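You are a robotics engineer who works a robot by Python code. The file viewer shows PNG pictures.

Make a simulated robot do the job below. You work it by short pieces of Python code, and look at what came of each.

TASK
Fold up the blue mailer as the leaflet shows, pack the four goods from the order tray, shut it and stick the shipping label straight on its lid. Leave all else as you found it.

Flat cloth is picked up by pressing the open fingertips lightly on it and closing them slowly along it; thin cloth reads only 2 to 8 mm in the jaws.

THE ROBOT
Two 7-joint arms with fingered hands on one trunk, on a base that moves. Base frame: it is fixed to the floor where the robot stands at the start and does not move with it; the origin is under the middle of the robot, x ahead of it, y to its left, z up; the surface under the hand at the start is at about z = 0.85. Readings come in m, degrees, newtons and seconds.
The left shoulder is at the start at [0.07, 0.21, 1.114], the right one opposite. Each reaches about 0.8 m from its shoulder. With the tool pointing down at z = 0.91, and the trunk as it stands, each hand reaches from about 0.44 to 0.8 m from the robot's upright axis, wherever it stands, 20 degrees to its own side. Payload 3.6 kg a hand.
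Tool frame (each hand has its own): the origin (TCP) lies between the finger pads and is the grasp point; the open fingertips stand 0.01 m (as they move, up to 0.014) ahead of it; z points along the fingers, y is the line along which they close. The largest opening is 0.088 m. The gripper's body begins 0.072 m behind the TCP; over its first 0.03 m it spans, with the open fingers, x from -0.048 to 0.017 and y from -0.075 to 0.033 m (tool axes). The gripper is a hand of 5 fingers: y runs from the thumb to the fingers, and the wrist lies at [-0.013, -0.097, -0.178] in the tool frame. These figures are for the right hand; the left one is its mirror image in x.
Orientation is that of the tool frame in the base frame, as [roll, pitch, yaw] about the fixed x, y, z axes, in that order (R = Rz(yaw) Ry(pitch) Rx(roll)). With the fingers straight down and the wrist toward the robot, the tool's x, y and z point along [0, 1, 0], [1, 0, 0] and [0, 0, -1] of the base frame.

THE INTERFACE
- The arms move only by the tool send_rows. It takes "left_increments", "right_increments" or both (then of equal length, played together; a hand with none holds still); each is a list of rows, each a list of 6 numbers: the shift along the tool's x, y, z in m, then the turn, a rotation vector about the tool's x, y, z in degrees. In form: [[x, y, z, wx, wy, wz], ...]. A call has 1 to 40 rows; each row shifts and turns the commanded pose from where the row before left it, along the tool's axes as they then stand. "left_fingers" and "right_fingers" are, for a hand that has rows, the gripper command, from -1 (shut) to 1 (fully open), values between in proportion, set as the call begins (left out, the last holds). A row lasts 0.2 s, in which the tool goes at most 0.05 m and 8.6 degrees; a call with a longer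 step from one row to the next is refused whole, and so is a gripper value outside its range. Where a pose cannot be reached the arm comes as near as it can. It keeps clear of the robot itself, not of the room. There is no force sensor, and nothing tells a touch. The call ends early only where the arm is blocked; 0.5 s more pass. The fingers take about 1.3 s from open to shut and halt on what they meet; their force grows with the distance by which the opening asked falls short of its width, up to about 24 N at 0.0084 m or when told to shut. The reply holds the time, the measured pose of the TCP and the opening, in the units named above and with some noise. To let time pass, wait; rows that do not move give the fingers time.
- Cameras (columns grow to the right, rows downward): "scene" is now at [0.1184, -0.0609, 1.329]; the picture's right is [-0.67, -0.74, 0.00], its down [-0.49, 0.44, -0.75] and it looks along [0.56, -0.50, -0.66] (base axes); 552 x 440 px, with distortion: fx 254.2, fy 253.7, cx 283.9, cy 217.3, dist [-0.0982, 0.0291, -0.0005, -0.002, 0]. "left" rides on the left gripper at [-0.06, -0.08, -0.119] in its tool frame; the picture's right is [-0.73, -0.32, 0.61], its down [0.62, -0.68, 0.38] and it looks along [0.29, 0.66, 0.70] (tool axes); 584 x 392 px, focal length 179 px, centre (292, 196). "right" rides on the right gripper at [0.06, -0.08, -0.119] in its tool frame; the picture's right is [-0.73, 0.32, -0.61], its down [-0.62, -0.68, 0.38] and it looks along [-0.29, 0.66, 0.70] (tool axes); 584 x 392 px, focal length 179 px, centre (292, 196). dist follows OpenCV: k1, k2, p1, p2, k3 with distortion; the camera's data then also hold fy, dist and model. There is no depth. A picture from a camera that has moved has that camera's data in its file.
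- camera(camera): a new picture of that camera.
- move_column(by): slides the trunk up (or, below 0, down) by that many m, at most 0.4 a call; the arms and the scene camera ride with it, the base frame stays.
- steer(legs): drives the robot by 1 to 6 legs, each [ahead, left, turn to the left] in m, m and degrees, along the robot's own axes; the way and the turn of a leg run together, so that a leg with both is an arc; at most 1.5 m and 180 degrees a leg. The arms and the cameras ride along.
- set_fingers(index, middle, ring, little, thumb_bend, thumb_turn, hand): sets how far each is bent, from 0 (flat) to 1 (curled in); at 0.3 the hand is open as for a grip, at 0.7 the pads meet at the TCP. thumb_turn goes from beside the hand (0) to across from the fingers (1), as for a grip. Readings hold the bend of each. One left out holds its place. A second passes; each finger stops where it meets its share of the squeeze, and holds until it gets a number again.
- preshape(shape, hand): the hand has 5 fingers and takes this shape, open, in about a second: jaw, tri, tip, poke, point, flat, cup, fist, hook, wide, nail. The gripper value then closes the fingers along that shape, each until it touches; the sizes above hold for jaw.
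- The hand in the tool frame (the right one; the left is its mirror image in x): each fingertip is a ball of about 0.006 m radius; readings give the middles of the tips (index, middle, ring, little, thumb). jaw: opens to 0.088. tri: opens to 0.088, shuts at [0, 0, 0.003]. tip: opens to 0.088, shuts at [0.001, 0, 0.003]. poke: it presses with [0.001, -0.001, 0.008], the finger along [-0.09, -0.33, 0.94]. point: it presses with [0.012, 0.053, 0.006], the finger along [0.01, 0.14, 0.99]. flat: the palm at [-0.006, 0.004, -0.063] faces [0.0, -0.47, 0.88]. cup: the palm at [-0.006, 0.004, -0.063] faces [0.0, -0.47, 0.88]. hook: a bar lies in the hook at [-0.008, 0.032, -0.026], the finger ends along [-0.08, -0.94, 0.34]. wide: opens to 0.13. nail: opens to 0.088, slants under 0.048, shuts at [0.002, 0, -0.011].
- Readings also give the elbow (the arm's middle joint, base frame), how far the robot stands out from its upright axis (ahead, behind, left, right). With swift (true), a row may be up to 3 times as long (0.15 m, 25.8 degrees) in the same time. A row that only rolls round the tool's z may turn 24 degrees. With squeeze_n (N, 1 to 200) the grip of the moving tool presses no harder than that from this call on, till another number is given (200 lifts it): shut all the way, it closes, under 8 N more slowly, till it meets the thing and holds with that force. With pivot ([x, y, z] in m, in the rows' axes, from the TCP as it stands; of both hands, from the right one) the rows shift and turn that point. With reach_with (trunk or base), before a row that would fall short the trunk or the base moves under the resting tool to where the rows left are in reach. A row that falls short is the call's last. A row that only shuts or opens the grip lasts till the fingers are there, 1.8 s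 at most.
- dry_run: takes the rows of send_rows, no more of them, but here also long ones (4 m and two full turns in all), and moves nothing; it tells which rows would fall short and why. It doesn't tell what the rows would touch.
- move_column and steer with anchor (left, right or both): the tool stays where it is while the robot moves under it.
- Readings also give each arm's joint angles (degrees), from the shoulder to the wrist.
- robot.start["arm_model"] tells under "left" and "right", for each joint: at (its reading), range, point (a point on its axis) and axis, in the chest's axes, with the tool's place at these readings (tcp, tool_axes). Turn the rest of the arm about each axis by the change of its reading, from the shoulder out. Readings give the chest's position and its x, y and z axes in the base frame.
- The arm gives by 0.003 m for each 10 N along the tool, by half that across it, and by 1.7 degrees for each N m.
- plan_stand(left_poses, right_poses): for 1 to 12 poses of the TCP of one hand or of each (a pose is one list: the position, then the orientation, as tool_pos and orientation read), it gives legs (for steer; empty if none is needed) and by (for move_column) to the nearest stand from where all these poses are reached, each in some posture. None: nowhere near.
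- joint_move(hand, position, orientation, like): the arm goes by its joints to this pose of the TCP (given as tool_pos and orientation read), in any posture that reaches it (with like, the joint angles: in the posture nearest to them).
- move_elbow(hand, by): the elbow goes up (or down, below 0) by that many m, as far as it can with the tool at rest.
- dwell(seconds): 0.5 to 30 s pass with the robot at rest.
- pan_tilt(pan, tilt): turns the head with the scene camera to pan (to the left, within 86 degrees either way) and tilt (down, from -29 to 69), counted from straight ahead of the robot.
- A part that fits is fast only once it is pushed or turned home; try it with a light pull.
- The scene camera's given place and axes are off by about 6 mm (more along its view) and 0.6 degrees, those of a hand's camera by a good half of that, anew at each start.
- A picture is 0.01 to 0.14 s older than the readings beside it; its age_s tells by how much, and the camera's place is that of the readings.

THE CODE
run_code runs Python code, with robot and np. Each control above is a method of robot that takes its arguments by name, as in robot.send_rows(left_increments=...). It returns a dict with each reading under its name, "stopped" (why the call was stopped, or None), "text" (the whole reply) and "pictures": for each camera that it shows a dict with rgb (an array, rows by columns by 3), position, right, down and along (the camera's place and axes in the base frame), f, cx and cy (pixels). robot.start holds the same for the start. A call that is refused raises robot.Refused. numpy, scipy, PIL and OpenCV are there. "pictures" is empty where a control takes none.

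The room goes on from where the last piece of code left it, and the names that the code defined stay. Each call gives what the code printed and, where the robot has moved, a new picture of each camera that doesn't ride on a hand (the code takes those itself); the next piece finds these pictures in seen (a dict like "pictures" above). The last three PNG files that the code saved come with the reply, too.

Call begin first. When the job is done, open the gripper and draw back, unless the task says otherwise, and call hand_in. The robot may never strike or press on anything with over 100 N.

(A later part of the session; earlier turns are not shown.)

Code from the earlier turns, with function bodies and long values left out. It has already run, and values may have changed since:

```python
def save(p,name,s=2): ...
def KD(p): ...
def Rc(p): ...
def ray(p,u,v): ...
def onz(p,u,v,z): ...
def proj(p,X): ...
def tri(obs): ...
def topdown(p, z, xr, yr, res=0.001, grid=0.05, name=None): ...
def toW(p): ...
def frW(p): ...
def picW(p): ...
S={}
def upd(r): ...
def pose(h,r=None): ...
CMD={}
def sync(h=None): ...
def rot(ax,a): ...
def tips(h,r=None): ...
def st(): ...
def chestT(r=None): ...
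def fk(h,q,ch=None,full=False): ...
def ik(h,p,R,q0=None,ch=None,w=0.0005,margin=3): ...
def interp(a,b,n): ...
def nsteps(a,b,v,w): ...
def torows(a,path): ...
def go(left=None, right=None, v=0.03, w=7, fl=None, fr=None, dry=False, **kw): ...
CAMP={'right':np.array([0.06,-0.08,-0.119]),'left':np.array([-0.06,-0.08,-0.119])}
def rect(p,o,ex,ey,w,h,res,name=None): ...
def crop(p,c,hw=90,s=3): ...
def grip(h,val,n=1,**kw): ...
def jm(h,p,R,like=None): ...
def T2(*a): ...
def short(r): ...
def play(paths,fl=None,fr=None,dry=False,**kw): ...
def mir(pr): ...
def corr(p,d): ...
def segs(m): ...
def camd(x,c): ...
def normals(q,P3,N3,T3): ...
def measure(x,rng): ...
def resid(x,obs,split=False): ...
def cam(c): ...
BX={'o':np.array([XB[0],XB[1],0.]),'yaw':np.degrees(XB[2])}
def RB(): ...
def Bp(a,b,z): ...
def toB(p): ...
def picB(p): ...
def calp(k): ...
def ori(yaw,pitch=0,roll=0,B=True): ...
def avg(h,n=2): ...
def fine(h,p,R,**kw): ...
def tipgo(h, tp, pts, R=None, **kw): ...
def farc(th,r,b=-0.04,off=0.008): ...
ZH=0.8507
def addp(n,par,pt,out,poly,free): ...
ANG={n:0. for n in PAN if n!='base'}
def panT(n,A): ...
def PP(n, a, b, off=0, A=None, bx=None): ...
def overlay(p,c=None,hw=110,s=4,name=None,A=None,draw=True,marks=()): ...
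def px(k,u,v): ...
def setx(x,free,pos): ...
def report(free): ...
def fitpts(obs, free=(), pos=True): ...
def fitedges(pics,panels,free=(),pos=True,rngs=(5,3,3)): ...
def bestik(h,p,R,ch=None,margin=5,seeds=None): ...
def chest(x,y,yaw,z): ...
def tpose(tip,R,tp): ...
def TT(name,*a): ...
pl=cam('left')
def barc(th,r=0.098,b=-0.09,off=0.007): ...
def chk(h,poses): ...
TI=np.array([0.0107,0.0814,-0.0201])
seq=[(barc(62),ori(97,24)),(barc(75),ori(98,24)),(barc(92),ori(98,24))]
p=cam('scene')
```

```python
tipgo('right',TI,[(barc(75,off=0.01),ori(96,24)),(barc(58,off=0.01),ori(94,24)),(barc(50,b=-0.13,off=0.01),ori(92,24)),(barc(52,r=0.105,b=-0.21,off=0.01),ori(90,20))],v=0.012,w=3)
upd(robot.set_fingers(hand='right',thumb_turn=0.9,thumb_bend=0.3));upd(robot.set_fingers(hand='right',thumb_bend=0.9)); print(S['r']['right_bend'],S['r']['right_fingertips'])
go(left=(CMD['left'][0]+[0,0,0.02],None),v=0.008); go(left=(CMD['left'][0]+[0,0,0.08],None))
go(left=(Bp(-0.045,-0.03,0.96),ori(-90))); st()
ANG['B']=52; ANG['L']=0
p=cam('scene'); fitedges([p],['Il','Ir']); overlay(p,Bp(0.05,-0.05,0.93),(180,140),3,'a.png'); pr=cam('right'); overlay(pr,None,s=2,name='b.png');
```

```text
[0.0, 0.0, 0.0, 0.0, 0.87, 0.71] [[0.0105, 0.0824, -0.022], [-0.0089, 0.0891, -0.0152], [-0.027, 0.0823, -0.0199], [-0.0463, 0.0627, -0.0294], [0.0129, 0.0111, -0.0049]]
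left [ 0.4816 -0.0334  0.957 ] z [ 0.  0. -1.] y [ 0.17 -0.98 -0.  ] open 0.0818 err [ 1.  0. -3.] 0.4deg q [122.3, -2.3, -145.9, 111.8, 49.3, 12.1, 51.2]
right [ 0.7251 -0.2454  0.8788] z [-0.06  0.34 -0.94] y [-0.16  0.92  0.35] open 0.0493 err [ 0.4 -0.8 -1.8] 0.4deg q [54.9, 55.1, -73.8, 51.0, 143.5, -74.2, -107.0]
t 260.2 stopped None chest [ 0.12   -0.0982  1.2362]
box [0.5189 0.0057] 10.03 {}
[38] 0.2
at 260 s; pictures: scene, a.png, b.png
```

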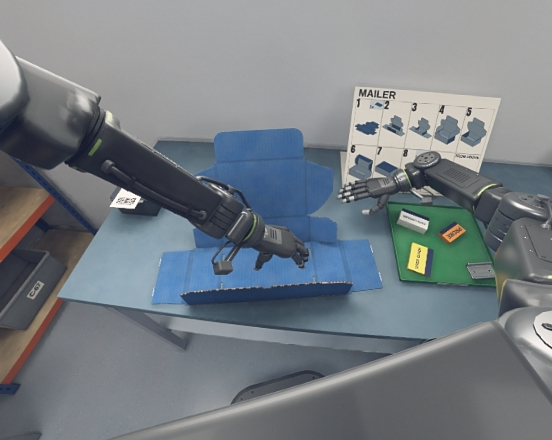

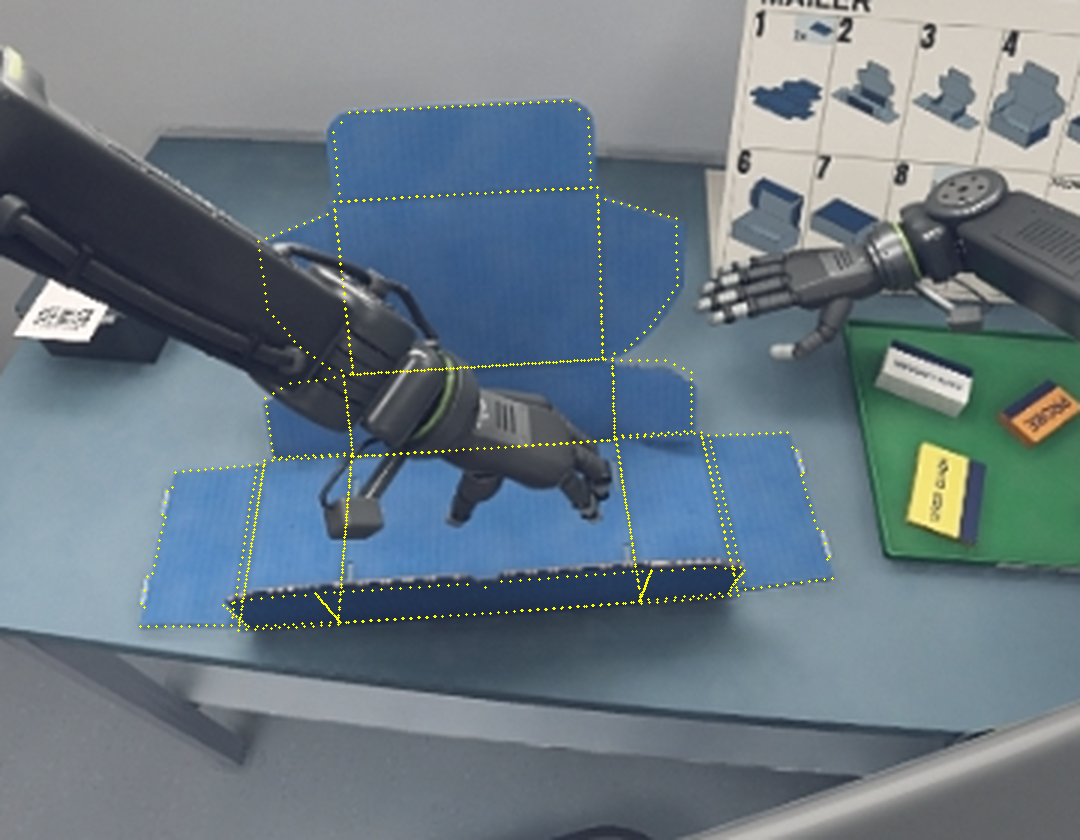

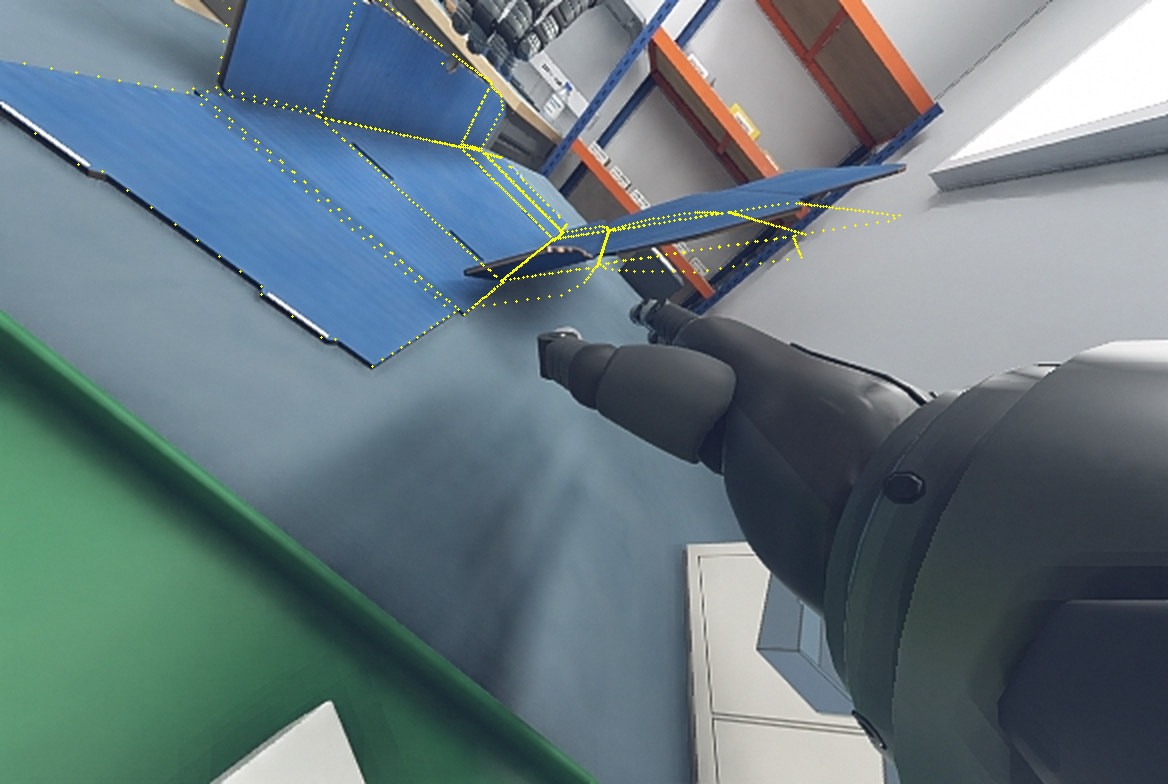

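```python
upd(robot.move_elbow(hand='left',by=-0.12)); print(S['r']['left_joint angles'])
tipgo('right',TI,[barc(52,r=0.12,b=-0.23,off=0.02)],ori(85,15))
upd(robot.preshape(shape='point',hand='right')); upd(robot.set_fingers(hand='right',index=0.08)); print(S['r']['right_bend'],S['r']['right_fingertips'])
grip('left',1); fine('left',Bp(-0.045,-0.035,0.885),ori(-90))
go(left=(Bp(-0.045,-0.035,0.859),None),v=0.006)
BX['yaw']=0.; BX['o']=np.array([0.505,0.005,0])
go(left=(Bp(-0.045,-0.035,0.859),ori(-90)),v=0.005,w=2); st()
p=cam('scene'); fitedges([p],['Il','Ir'],rngs=(8,5,3,3)); overlay(p,Bp(0.05,-0.05,0.93),(180,140),3,'a.png');
```

```text
[101.6, 17.7, -121.3, 111.6, -75.2, 24.6, 159.0]
[0.07, 1.0, 0.99, 1.0, 0.98, 0.87] [[0.0089, 0.0738, -0.0131], [-0.0082, -0.0068, -0.0482], [-0.0193, -0.0089, -0.0516], [-0.0311, -0.0081, -0.0565], [0.0152, 0.0251, -0.0222]]
left [ 0.4621 -0.0333  0.862 ] z [ 0.01 -0.01 -1.  ] y [ 0.01 -1.    0.01] open 0.0811 err [ 2.1 -3.3  3. ] 0.9deg q [86.1, 16.9, -123.0, 103.5, -75.5, 24.1, 139.4]
right [ 0.7368 -0.2639  0.8921] z [-0.02  0.26 -0.97] y [-0.09  0.96  0.26] open 0.0347 err [-2.9  0.1 -0.4] 0.3deg q [57.3, 58.8, -74.6, 55.4, 139.5, -69.6, -100.2]
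t 280.6 stopped None chest [ 0.1207 -0.1004  1.2343]
box [0.5148 0.0034] 1.07 {}
[9] 0.66
at 282 s; pictures: scene, a.png
```

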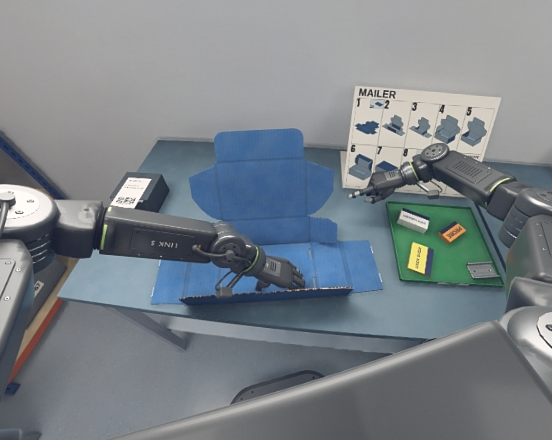

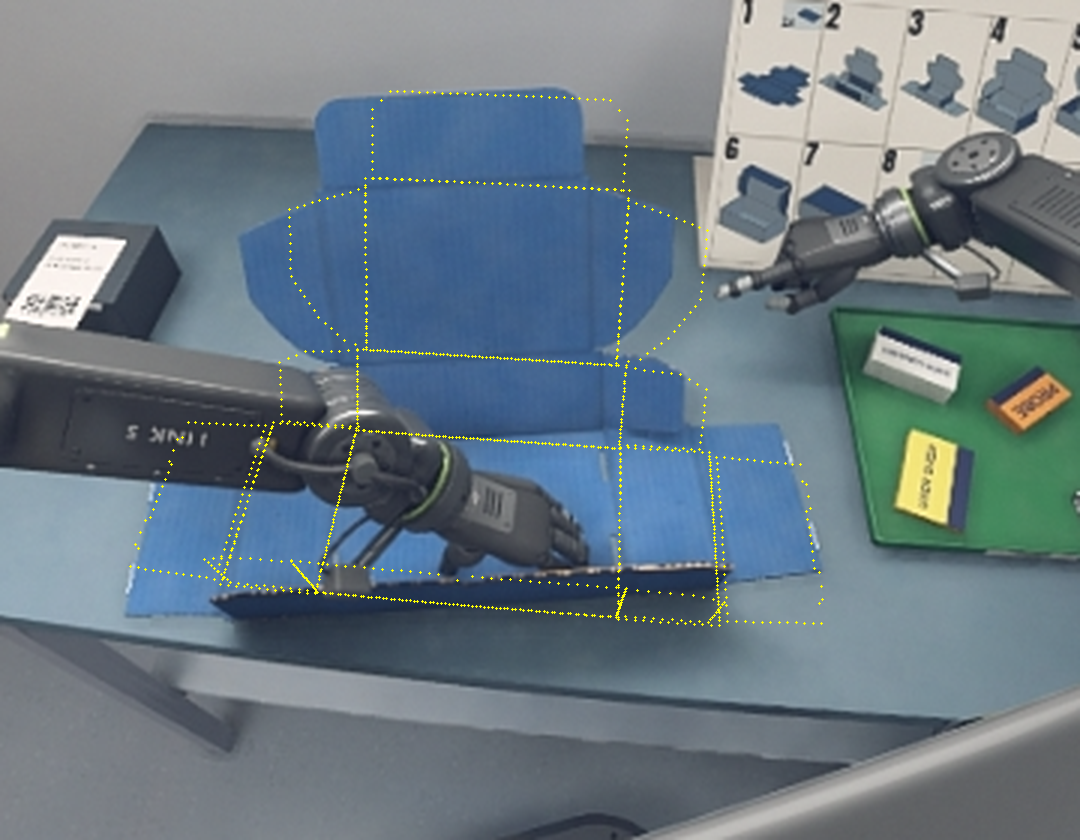

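```python
BX['o']=np.array([0.5189,0.0057,0]); BX['yaw']=10.03
go(left=(CMD['left'][0]+[0.005,0,0.012],None),v=0.006)
fine('left',Bp(-0.043,-0.035,0.878),ori(-90))
p=cam('scene'); fitedges([p],['Il','Ir','T','Dl'],['B','L'])
go(left=(Bp(-0.043,-0.035,0.857),None),v=0.006); st()
TI=np.array(S['r']['right_fingertips'][0])
seq=[(barc(50,r=0.066,b=-0.20,off=0.022),ori(88,20)),(barc(50,r=0.066,b=-0.08,off=0.016),ori(92,20)),(barc(70,r=0.066,b=-0.08),ori(95,20)),(barc(90,r=0.066,b=-0.08),ori(98,18)),(barc(110,r=0.066,b=-0.08),ori(100,14)),(barc(130,r=0.066,b=-0.08),ori(100,10))]
chk('right',[tpose(a,R_,TI) for a,R_ in seq])
for a,R_ in seq: P_,_=tpose(a,R_,TI); print(toB(a),'cam',toB(P_+R_@CAMP['right']),'thumb',toB(P_+R_@np.array([0.0152,0.0251,-0.0222])),'pip',toB(P_+R_@np.array([-0.01,0.02,-0.018])))
overlay(p,Bp(0.05,-0.05,0.93),(180,140),3,'a.png');
```

```text
box [0.5158 0.006 ] 9.51 {'B': 57.1, 'L': 1.5}
[76] 0.18
left [ 0.4792 -0.037   0.8609] z [ 0.01 -0.01 -1.  ] y [ 0.18 -0.98  0.01] open 0.0788 err [ 0.  -1.4  3.9] 0.9deg q [89.6, 13.4, -127.8, 102.9, -85.6, 16.2, 160.0]
right [ 0.7364 -0.2636  0.8924] z [-0.02  0.26 -0.97] y [-0.09  0.96  0.26] open 0.0347 err [-3.2  0.4 -0.1] 0.3deg q [57.1, 58.6, -74.6, 54.9, 139.6, -69.7, -100.4]
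t 292.2 stopped None chest [ 0.1177 -0.0974  1.2366]
  ik [  49.   57.  -73.   58.  145.  -66. -107.] 0.0 0.0
  ik [ 53.  49. -77.  67. 138. -55. -97.] 0.0 0.0
  ik [ 54.  53. -78.  75. 137. -55. -94.] 0.0 0.0
  ik [ 55.  56. -79.  81. 134. -55. -92.] 0.0 0.0
  ik [ 57.  59. -82.  88. 129. -53. -86.] 0.0 0.0
  ik [ 59.  61. -85.  95. 123. -49. -80.] 0.0 0.0
[ 0.1358 -0.2     0.8871] cam [ 0.0784 -0.3789  0.934 ] thumb [ 0.1278 -0.2486  0.879 ] pip [ 0.1528 -0.2529  0.8733]
[ 0.1312 -0.08    0.891 ] cam [ 0.0864 -0.2624  0.9379] thumb [ 0.1266 -0.1291  0.8829] pip [ 0.1519 -0.1315  0.8772]
[ 0.1057 -0.08    0.9103] cam [ 0.0705 -0.2645  0.9572] thumb [ 0.1036 -0.1292  0.9022] pip [ 0.129  -0.1304  0.8965]
[ 0.0835 -0.08    0.9167] cam [ 0.0578 -0.2644  0.9699] thumb [ 0.0841 -0.1295  0.9103] pip [ 0.1095 -0.1295  0.9047]
[ 0.0605 -0.08    0.9151] cam [ 0.0405 -0.2611  0.9807] thumb [ 0.0629 -0.1298  0.9122] pip [ 0.0884 -0.1293  0.9069]
[ 0.0394 -0.08    0.9058] cam [ 0.0186 -0.2561  0.9833] thumb [ 0.0418 -0.1299  0.9063] pip [ 0.0674 -0.1297  0.9012]
at 293 s; pictures: scene, a.png
```

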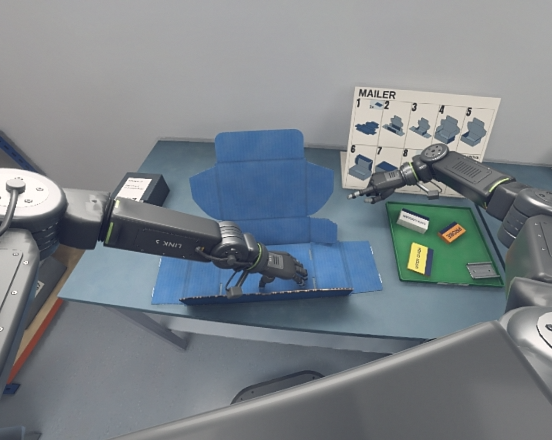

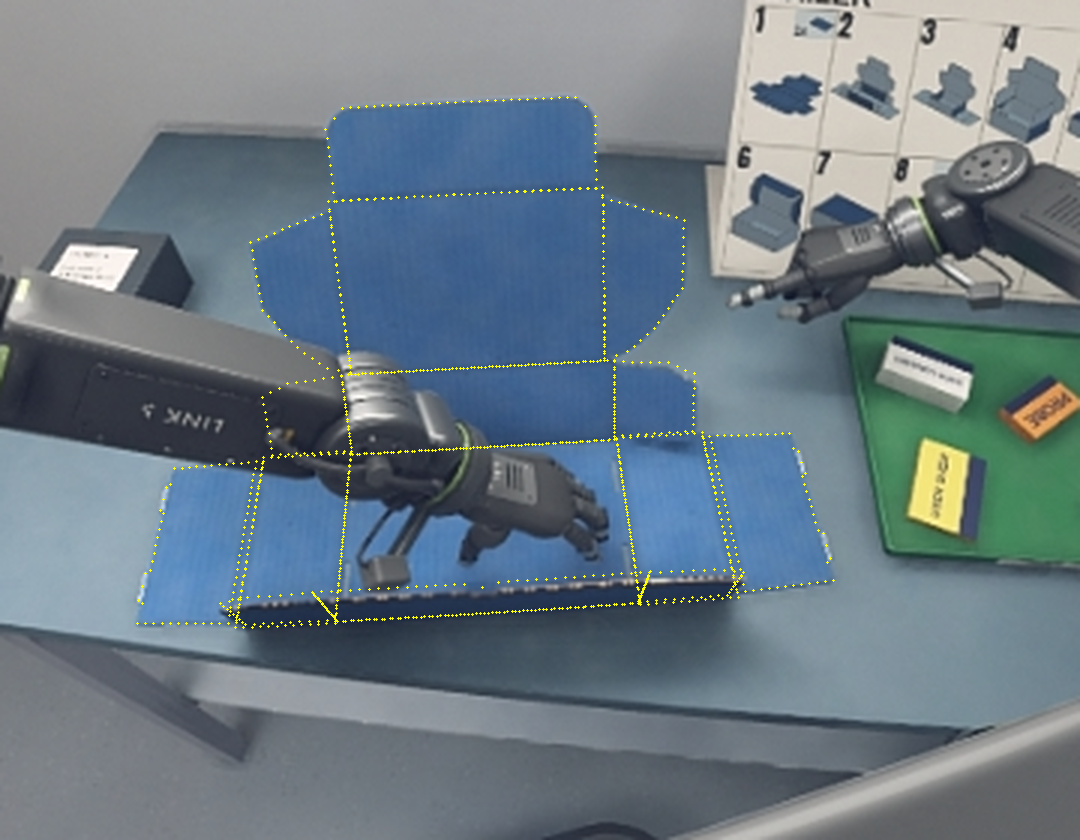

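```python
ANG['F']=80
tipgo('right',TI,[(barc(50,r=0.066,b=-0.21,off=0.035)+[0,0,0.015],ori(88,20))],v=0.02); CMD['right']=avg('right')
tipgo('right',TI,seq[:4],v=0.01,w=3)
p=cam('scene'); overlay(p,Bp(0.05,-0.05,0.93),(180,140),3,'a.png',A={'B':90})
tipgo('right',TI,seq[4:],v=0.006,w=3); st(); print(toB(tips('right')[0]))
p=cam('scene'); overlay(p,Bp(0.05,-0.05,0.93),(180,140),3,'b.png',A={'B':130,'L':-25}); overlay(cam('right'),None,s=2,name='c.png',A={'B':130,'L':-25});
```

```text
left [ 0.4783 -0.0392  0.8659] z [ 0.02 -0.03 -1.  ] y [ 0.17 -0.98  0.04] open 0.0789 err [-0.8 -3.5  8.9] 2.2deg q [89.9, 14.0, -127.6, 104.0, -86.2, 15.3, 160.1]
right [ 0.606  -0.1288  0.8859] z [-0.06  0.18 -0.98] y [-0.31  0.93  0.19] open 0.0399 err [6.2 1.  5.9] 1.6deg q [59.2, 61.6, -84.7, 95.5, 124.0, -48.2, -79.7]
t 307.1 stopped None chest [ 0.1171 -0.0991  1.2349]
[ 0.0471 -0.074   0.9215]
at 309 s; pictures: scene, a.png, b.png, c.png
```

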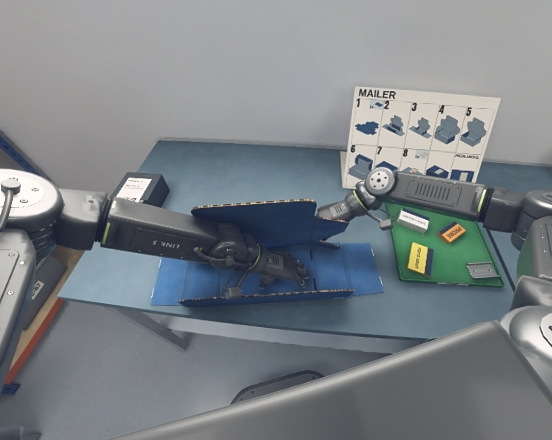

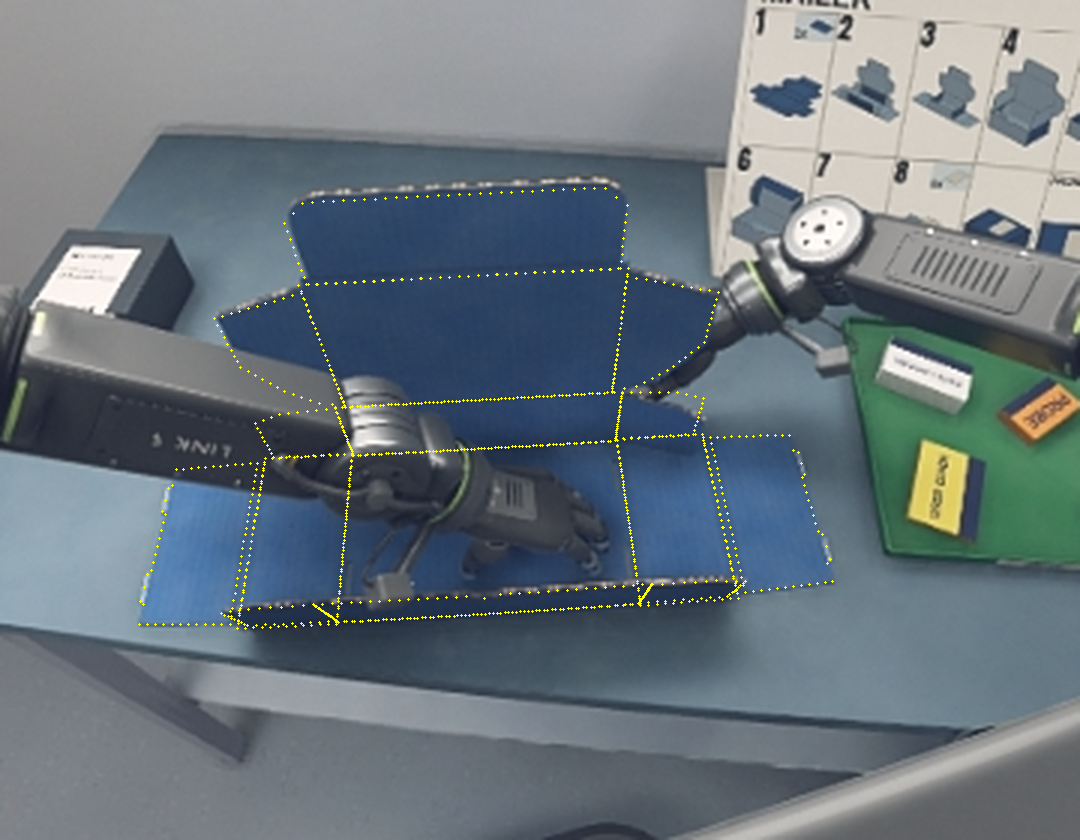

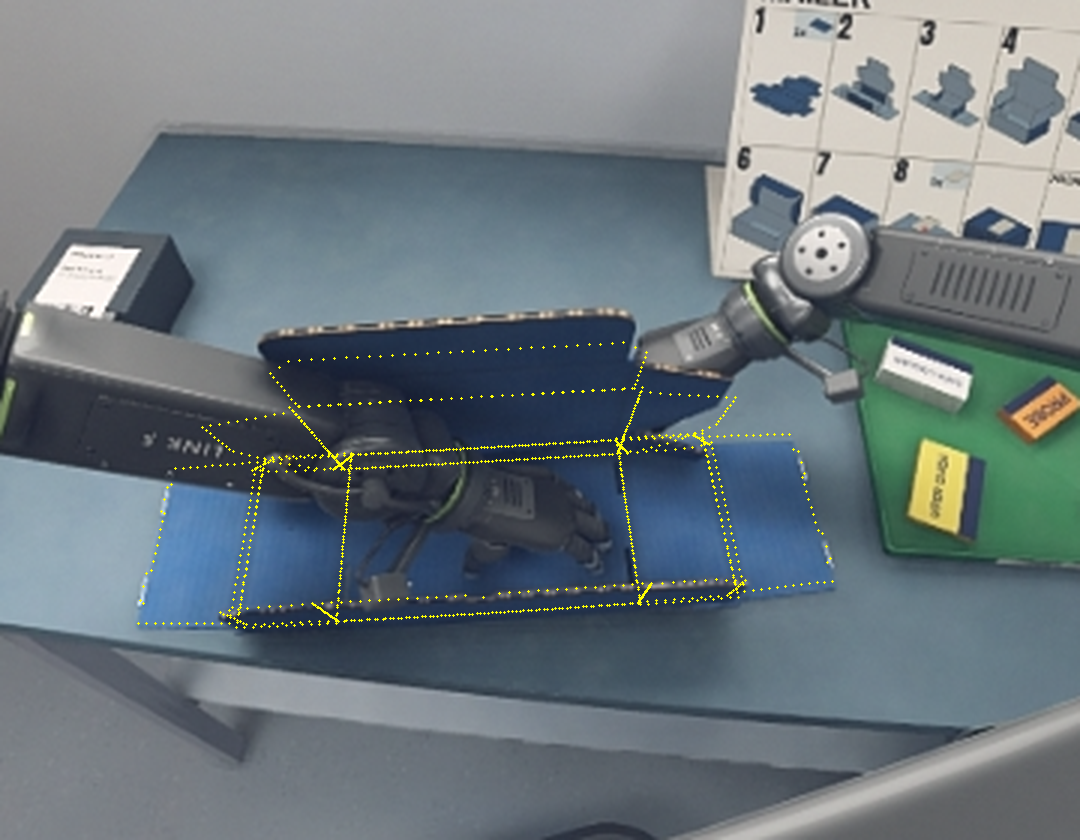

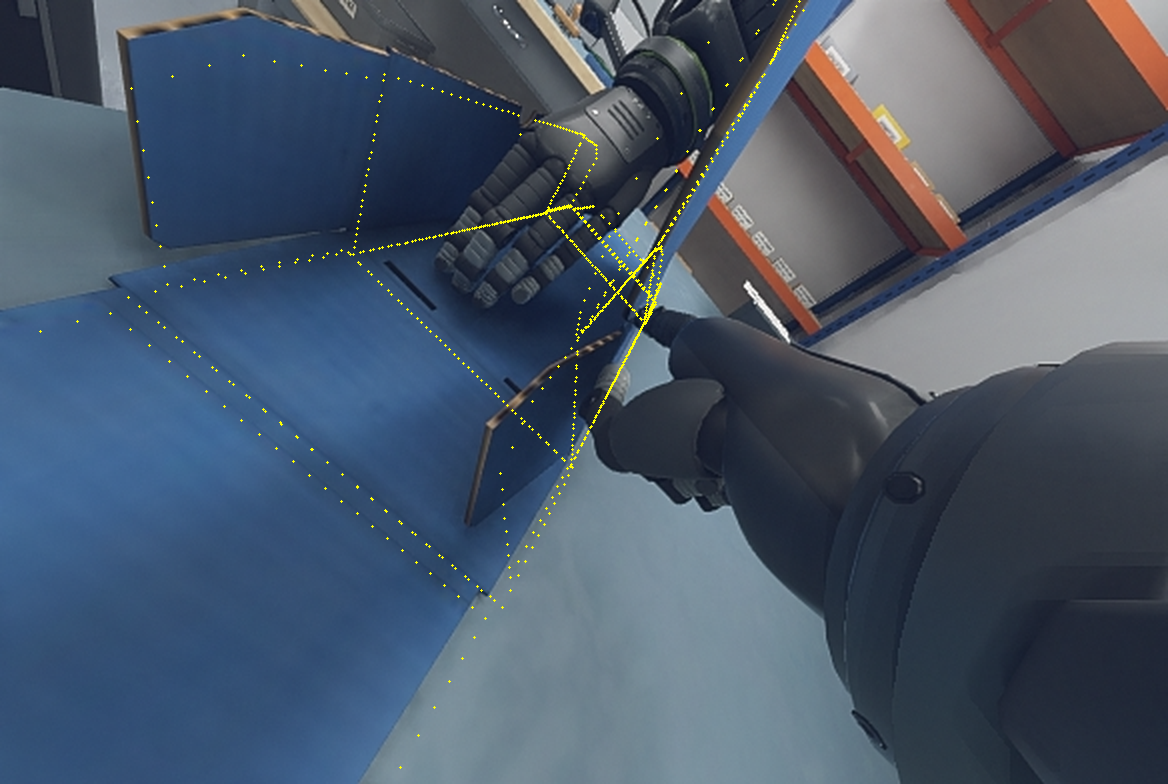

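```python
tipgo('right',TI,[seq[4],seq[3],(barc(70,r=0.066,b=-0.08,off=0.014),ori(95,20)),(barc(65,r=0.07,b=-0.2,off=0.02),ori(90,20))],v=0.012,w=3); st()
p=cam('scene'); pr=cam('right'); ANG['B']=82; ANG['L']=-8; ANG['Br']=15
fitedges([p],['Il','Ir'])
overlay(p,Bp(0.05,-0.05,0.93),(180,140),3,'a.png'); overlay(pr,None,s=2,name='b.png');
```

```text
left [ 0.48   -0.0381  0.8616] z [ 0.01 -0.01 -1.  ] y [ 0.18 -0.98  0.02] open 0.0795 err [ 0.8 -2.5  4.6] 1.2deg q [90.2, 13.2, -128.1, 103.3, -86.6, 15.6, 161.5]
right [ 0.6901 -0.2314  0.8685] z [-0.06  0.34 -0.94] y [-0.15  0.93  0.34] open 0.0399 err [-0.7  1.8  0.4] 0.1deg q [51.3, 61.0, -74.9, 65.4, 144.5, -64.8, -104.5]
t 315.5 stopped None chest [ 0.1185 -0.0995  1.2347]
box [0.5112 0.0052] 9.19 {}
[31] 0.26
at 317 s; pictures: scene, a.png, b.png
```

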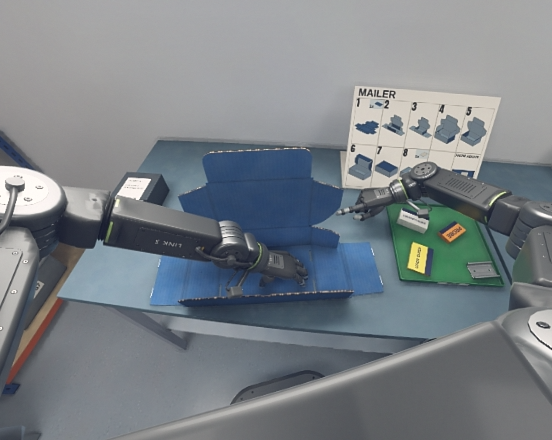

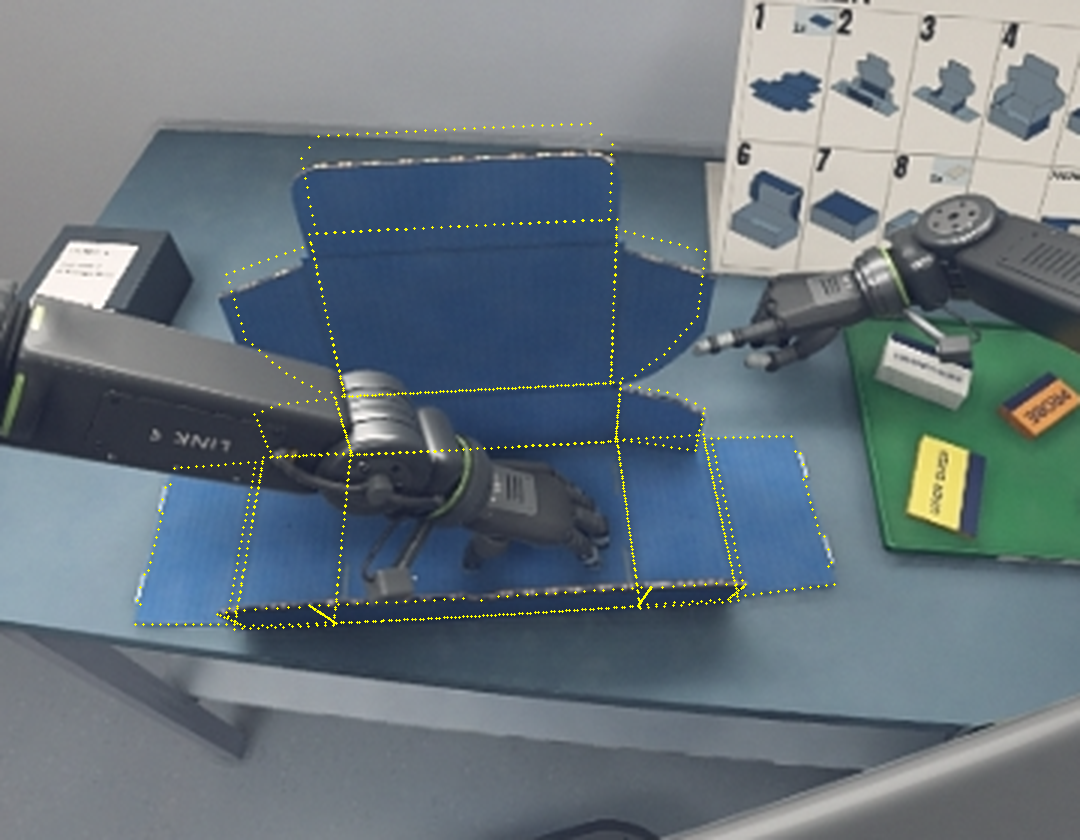

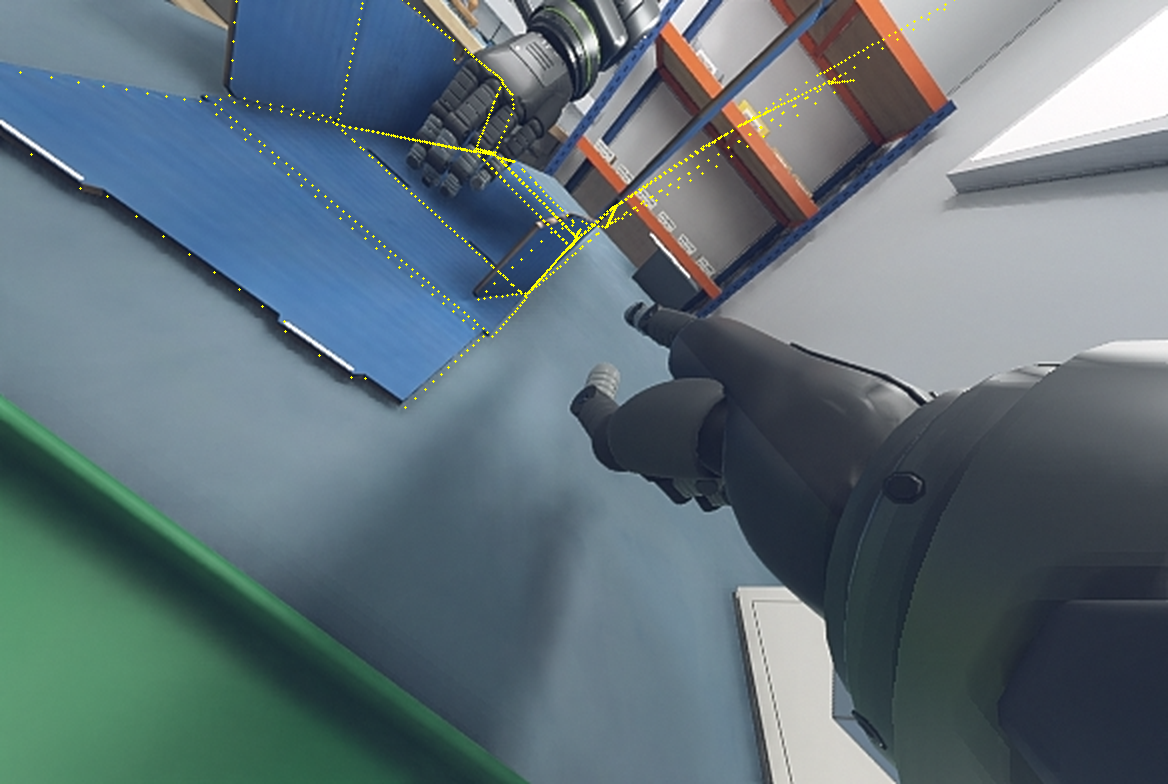

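```python
ANG['B']=83; ANG['L']=0
Re=ori(80,10)
tipgo('right',TI,[(Bp(0.10,-0.225,0.905),Re),(Bp(0.035,-0.22,0.895),Re),(Bp(0.035,-0.175,0.89),Re)],v=0.02)
tipgo('right',TI,[Bp(0.095,-0.175,0.89)],v=0.008)
tipgo('right',TI,[Bp(0.05,-0.178,0.89),Bp(0.05,-0.225,0.90),Bp(0.125,-0.225,0.95)],v=0.02)
go(left=(CMD['left'][0]+[0,0,0.02],None),v=0.008); go(left=(CMD['left'][0]+[0,0,0.10],None),fl=-0.85)
print(S['r']['left_joint angles'])
q=bestik('left',Bp(-0.03,-0.04,0.98),ori(-5),seeds=[[90,12,-120,120,35,-65,100]]); print(q)
go(left=(Bp(-0.035,-0.04,0.98),ori(-5))); st()
p=cam('scene'); pr=cam('right');fitedges([p],['Il','Ir'])
overlay(p,Bp(0.05,-0.05,0.93),(180,140),3,'a.png',A={'Br':0}); overlay(pr,None,s=2,name='b.png',A={'Br':0});
```

```text
[103.2, 18.6, -119.6, 113.9, -77.1, 25.7, 162.9]
(np.float64(1.9860964492110672e-05), array([ 101.0817,    4.7306, -114.7621,  123.8775,   48.547 ,  -76.    ,  114.5624]))
left [ 0.4801 -0.0409  0.9795] z [ 0.01 -0.   -1.  ] y [1.   0.07 0.01] open 0.006 err [-2.9 -1.  -0.5] 0.4deg q [102.4, 4.1, -115.8, 126.1, 48.0, -76.4, 117.8]
right [ 0.6801 -0.2673  0.9239] z [ 0.    0.18 -0.98] y [0.02 0.98 0.18] open 0.043 err [ 1.7  0.2 -0.4] 0.2deg q [53.8, 75.7, -73.6, 86.9, 132.6, -53.2, -82.8]
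t 336.2 stopped None chest [ 0.1199 -0.1001  1.2383]
box [0.5111 0.0053] 9.2 {}
[34] 0.24
at 336 s; pictures: scene, a.png, b.png
```

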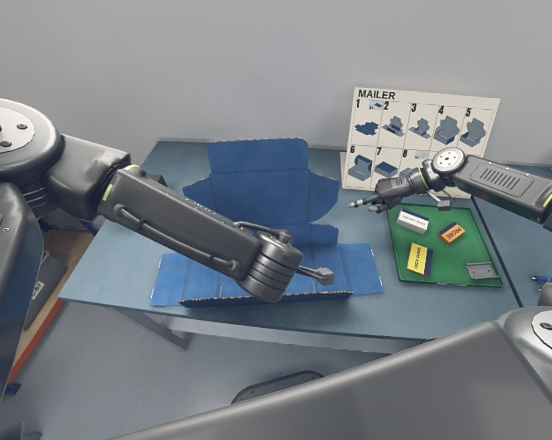

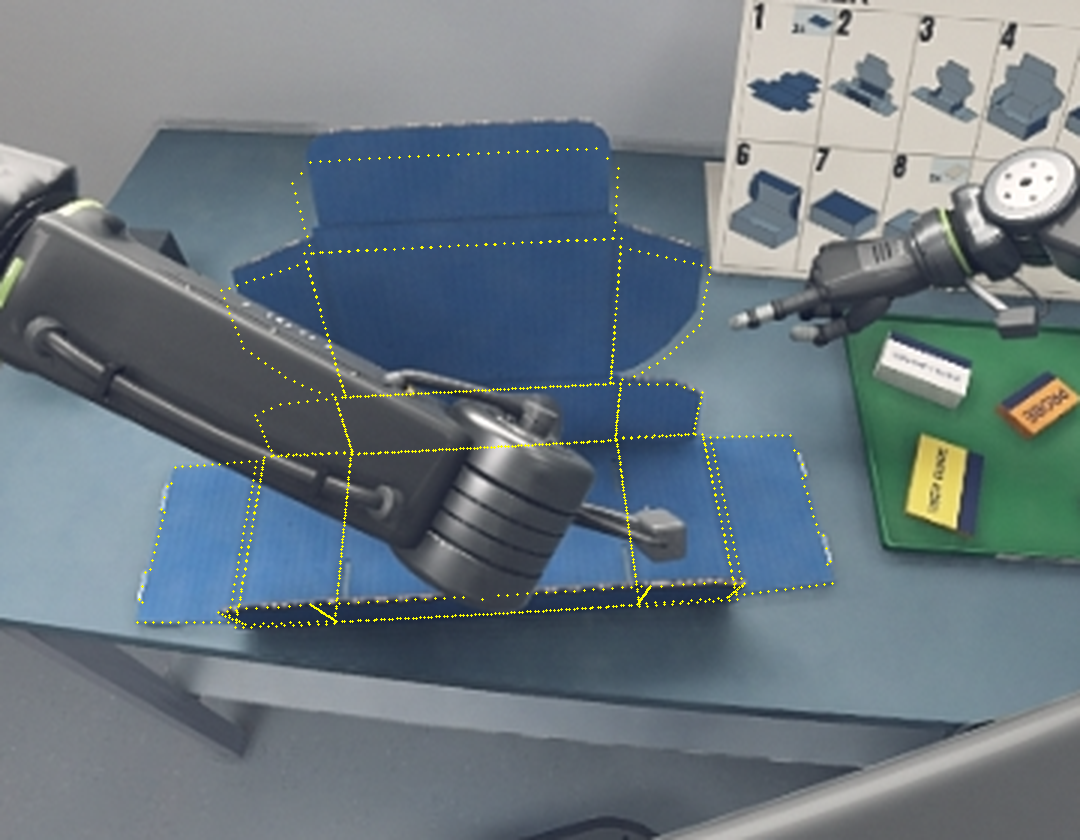

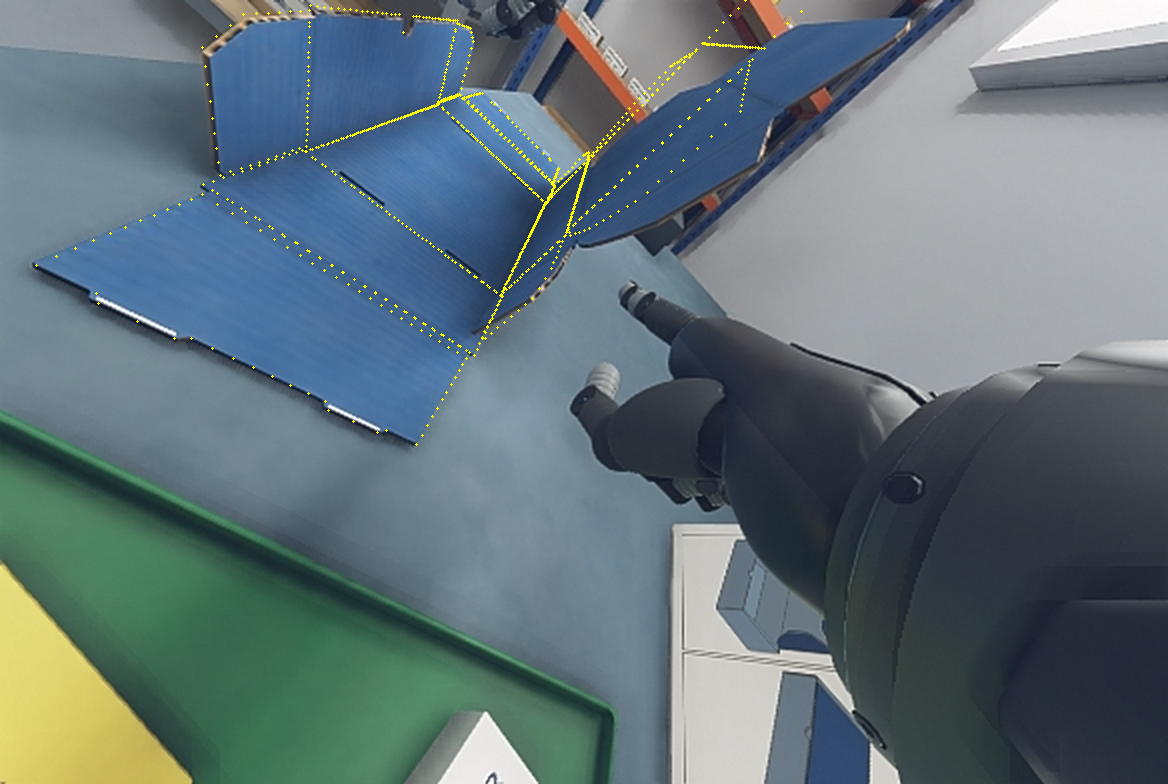

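```python
ANG.update(B=78,L=-2,Br=2)
fine('left',Bp(-0.033,-0.04,0.90),ori(-3)); go(left=(Bp(-0.033,-0.04,0.858),None),v=0.008); st()
TI=np.array(S['r']['right_fingertips'][0]); print(TI)
def lp(th,lam=4,off=-0.007,b=-0.08): return PP('L',0.180,b,off,{'B':th,'L':lam})
seq=[(lp(72,0,-0.02,-0.2),ori(90,18)),(lp(72,0,-0.012),ori(98,18)),(lp(90),ori(102,18)),(lp(110),ori(105,18)),(lp(122),ori(106,16)),(lp(134),ori(106,14))]
chk('right',[tpose(a,R_,TI) for a,R_ in seq])
tipgo('right',TI,seq[:2],v=0.015,w=3)
tipgo('right',TI,seq[2:],v=0.008,w=3); st(); print(toB(tips('right')[0]),toB(seq[-1][0]))
p=cam('scene'); overlay(p,Bp(0.05,-0.05,0.93),(180,140),3,'a.png',A={'B':130,'L':0}); overlay(cam('right'),None,s=2,name='b.png',A={'B':130,'L':0});
```

```text
left [ 0.4862 -0.0411  0.863 ] z [ 0. -0. -1.] y [0.99 0.1  0.  ] open 0.0067 err [ 1.3 -1.7  5. ] 0.4deg q [88.4, -0.3, -126.6, 114.8, 33.8, -73.9, 122.4]
right [ 0.6784 -0.2678  0.926 ] z [ 0.    0.18 -0.98] y [0.01 0.98 0.18] open 0.043 err [ 0.  -0.3  1.7] 0.2deg q [58.5, 76.6, -78.0, 87.6, 133.6, -53.2, -82.3]
t 341.0 stopped None chest [ 0.1176 -0.0993  1.2284]
[ 0.0223  0.0833 -0.0252]
  ik [  55.   62.  -75.   66.  142.  -67. -100.] 0.0 0.0
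  ik [ 60.  51. -78.  70. 135. -62. -92.] 0.0 0.0
  ik [ 60.  55. -79.  79. 134. -61. -90.] 0.0 0.0
  ik [ 58.  58. -80.  86. 133. -59. -91.] 0.0 0.0
  ik [ 58.  60. -81.  91. 131. -57. -89.] 0.0 0.0
  ik [ 57.  62. -83.  96. 128. -54. -87.] 0.0 0.0
left [ 0.4854 -0.0412  0.8627] z [-0. -0. -1.] y [ 0.99  0.1  -0.  ] open 0.0085 err [ 0.5 -1.7  4.7] 0.4deg q [88.4, -0.3, -126.5, 114.7, 34.2, -73.7, 122.1]
right [ 0.585  -0.1297  0.8879] z [-0.12  0.23 -0.96] y [-0.4   0.88  0.26] open 0.0481 err [1.2 0.8 3.5] 1.6deg q [56.4, 62.1, -81.2, 96.0, 128.2, -53.7, -86.0]
t 348.3 stopped None chest [ 0.118  -0.1     1.2281]
[ 0.0101 -0.0775  0.942 ] [ 0.008 -0.08   0.929]
at 348 s; pictures: scene, a.png, b.png
```

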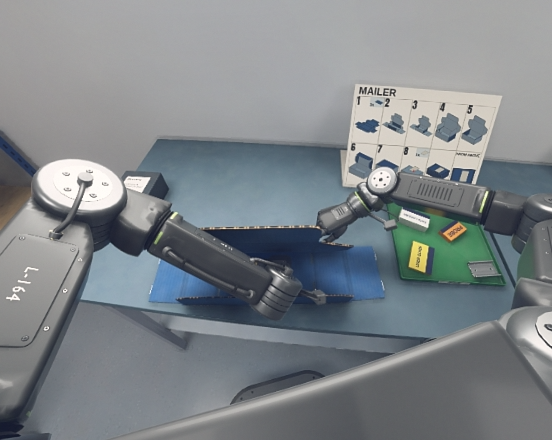

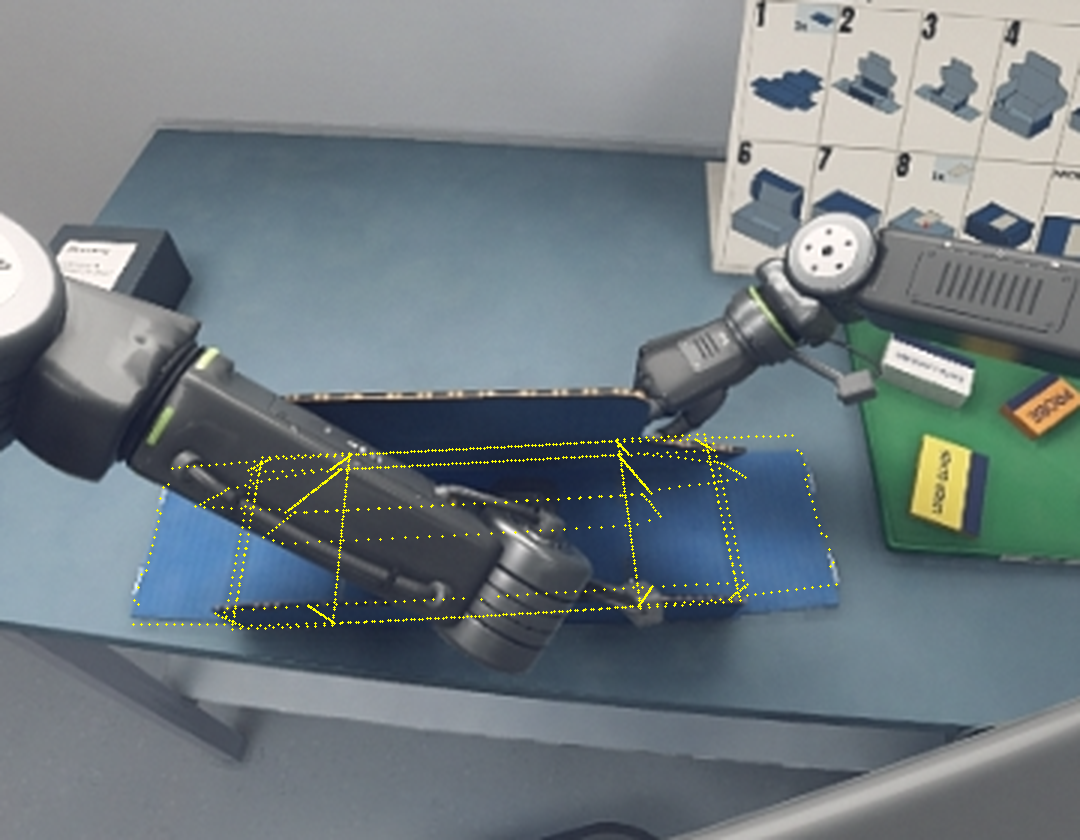

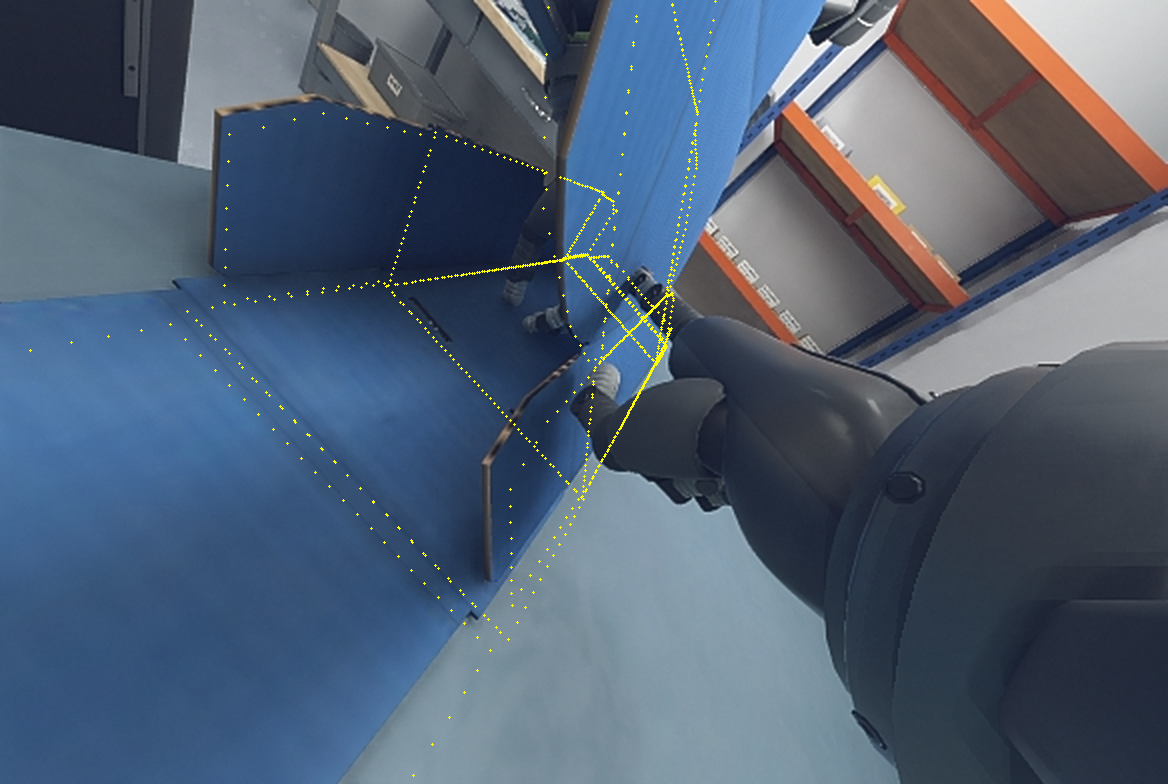

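```python
ANG['B']=128
fitpts([('b',488,462,'Br',.136,-.19),('b',490,579,'Br',.08,-.19),('b',584,345,'B',.153,-.1185),('b',178,282,'Sr',-.078,-.199),('b',472,614,'Sr',.078,-.199),('a',837,604,'Ir',-.0712,-.2797),('a',134,617,'Il',-.0712,.2797)],['B','Br'])
tipgo('right',TI,[(lp(110,off=-0.01),ori(105,18)),(lp(80,0,-0.012),ori(100,18)),(lp(75,0,-0.02,-0.21),ori(92,18))],v=0.012,w=3); st()
p=cam('scene'); pr=cam('right'); ANG['B']=88; ANG['L']=-5
fitedges([p],['Il','Ir'])
overlay(p,Bp(0.05,-0.05,0.93),(180,140),3,'a.png'); overlay(pr,None,s=2,name='b.png');
```

```text
box [0.5049 0.0061] 6.8 {'B': 128.5, 'Br': 0.6}
[ 0.4 -1.9 -0.7  2.1 -0.3  2.2 -0.9 -2.7  2.9  0.3 -0.4  0.7 -1.7 -0.1]
left [ 0.4859 -0.0422  0.8622] z [ 0.01 -0.   -1.  ] y [0.99 0.1  0.01] open 0.0073 err [ 1.  -2.8  4.2] 0.5deg q [88.4, -0.4, -126.5, 114.8, 33.8, -73.9, 122.4]
right [ 0.685  -0.2571  0.8987] z [-0.05  0.31 -0.95] y [-0.14  0.94  0.31] open 0.0495 err [ 0.5 -2.   2.9] 0.2deg q [52.9, 68.0, -74.0, 73.1, 142.8, -64.7, -100.0]
t 352.9 stopped None chest [ 0.1194 -0.1012  1.2287]
box [0.5061 0.0043] 6.92 {}
[31] 0.23
at 353 s; pictures: scene, a.png, b.png
```

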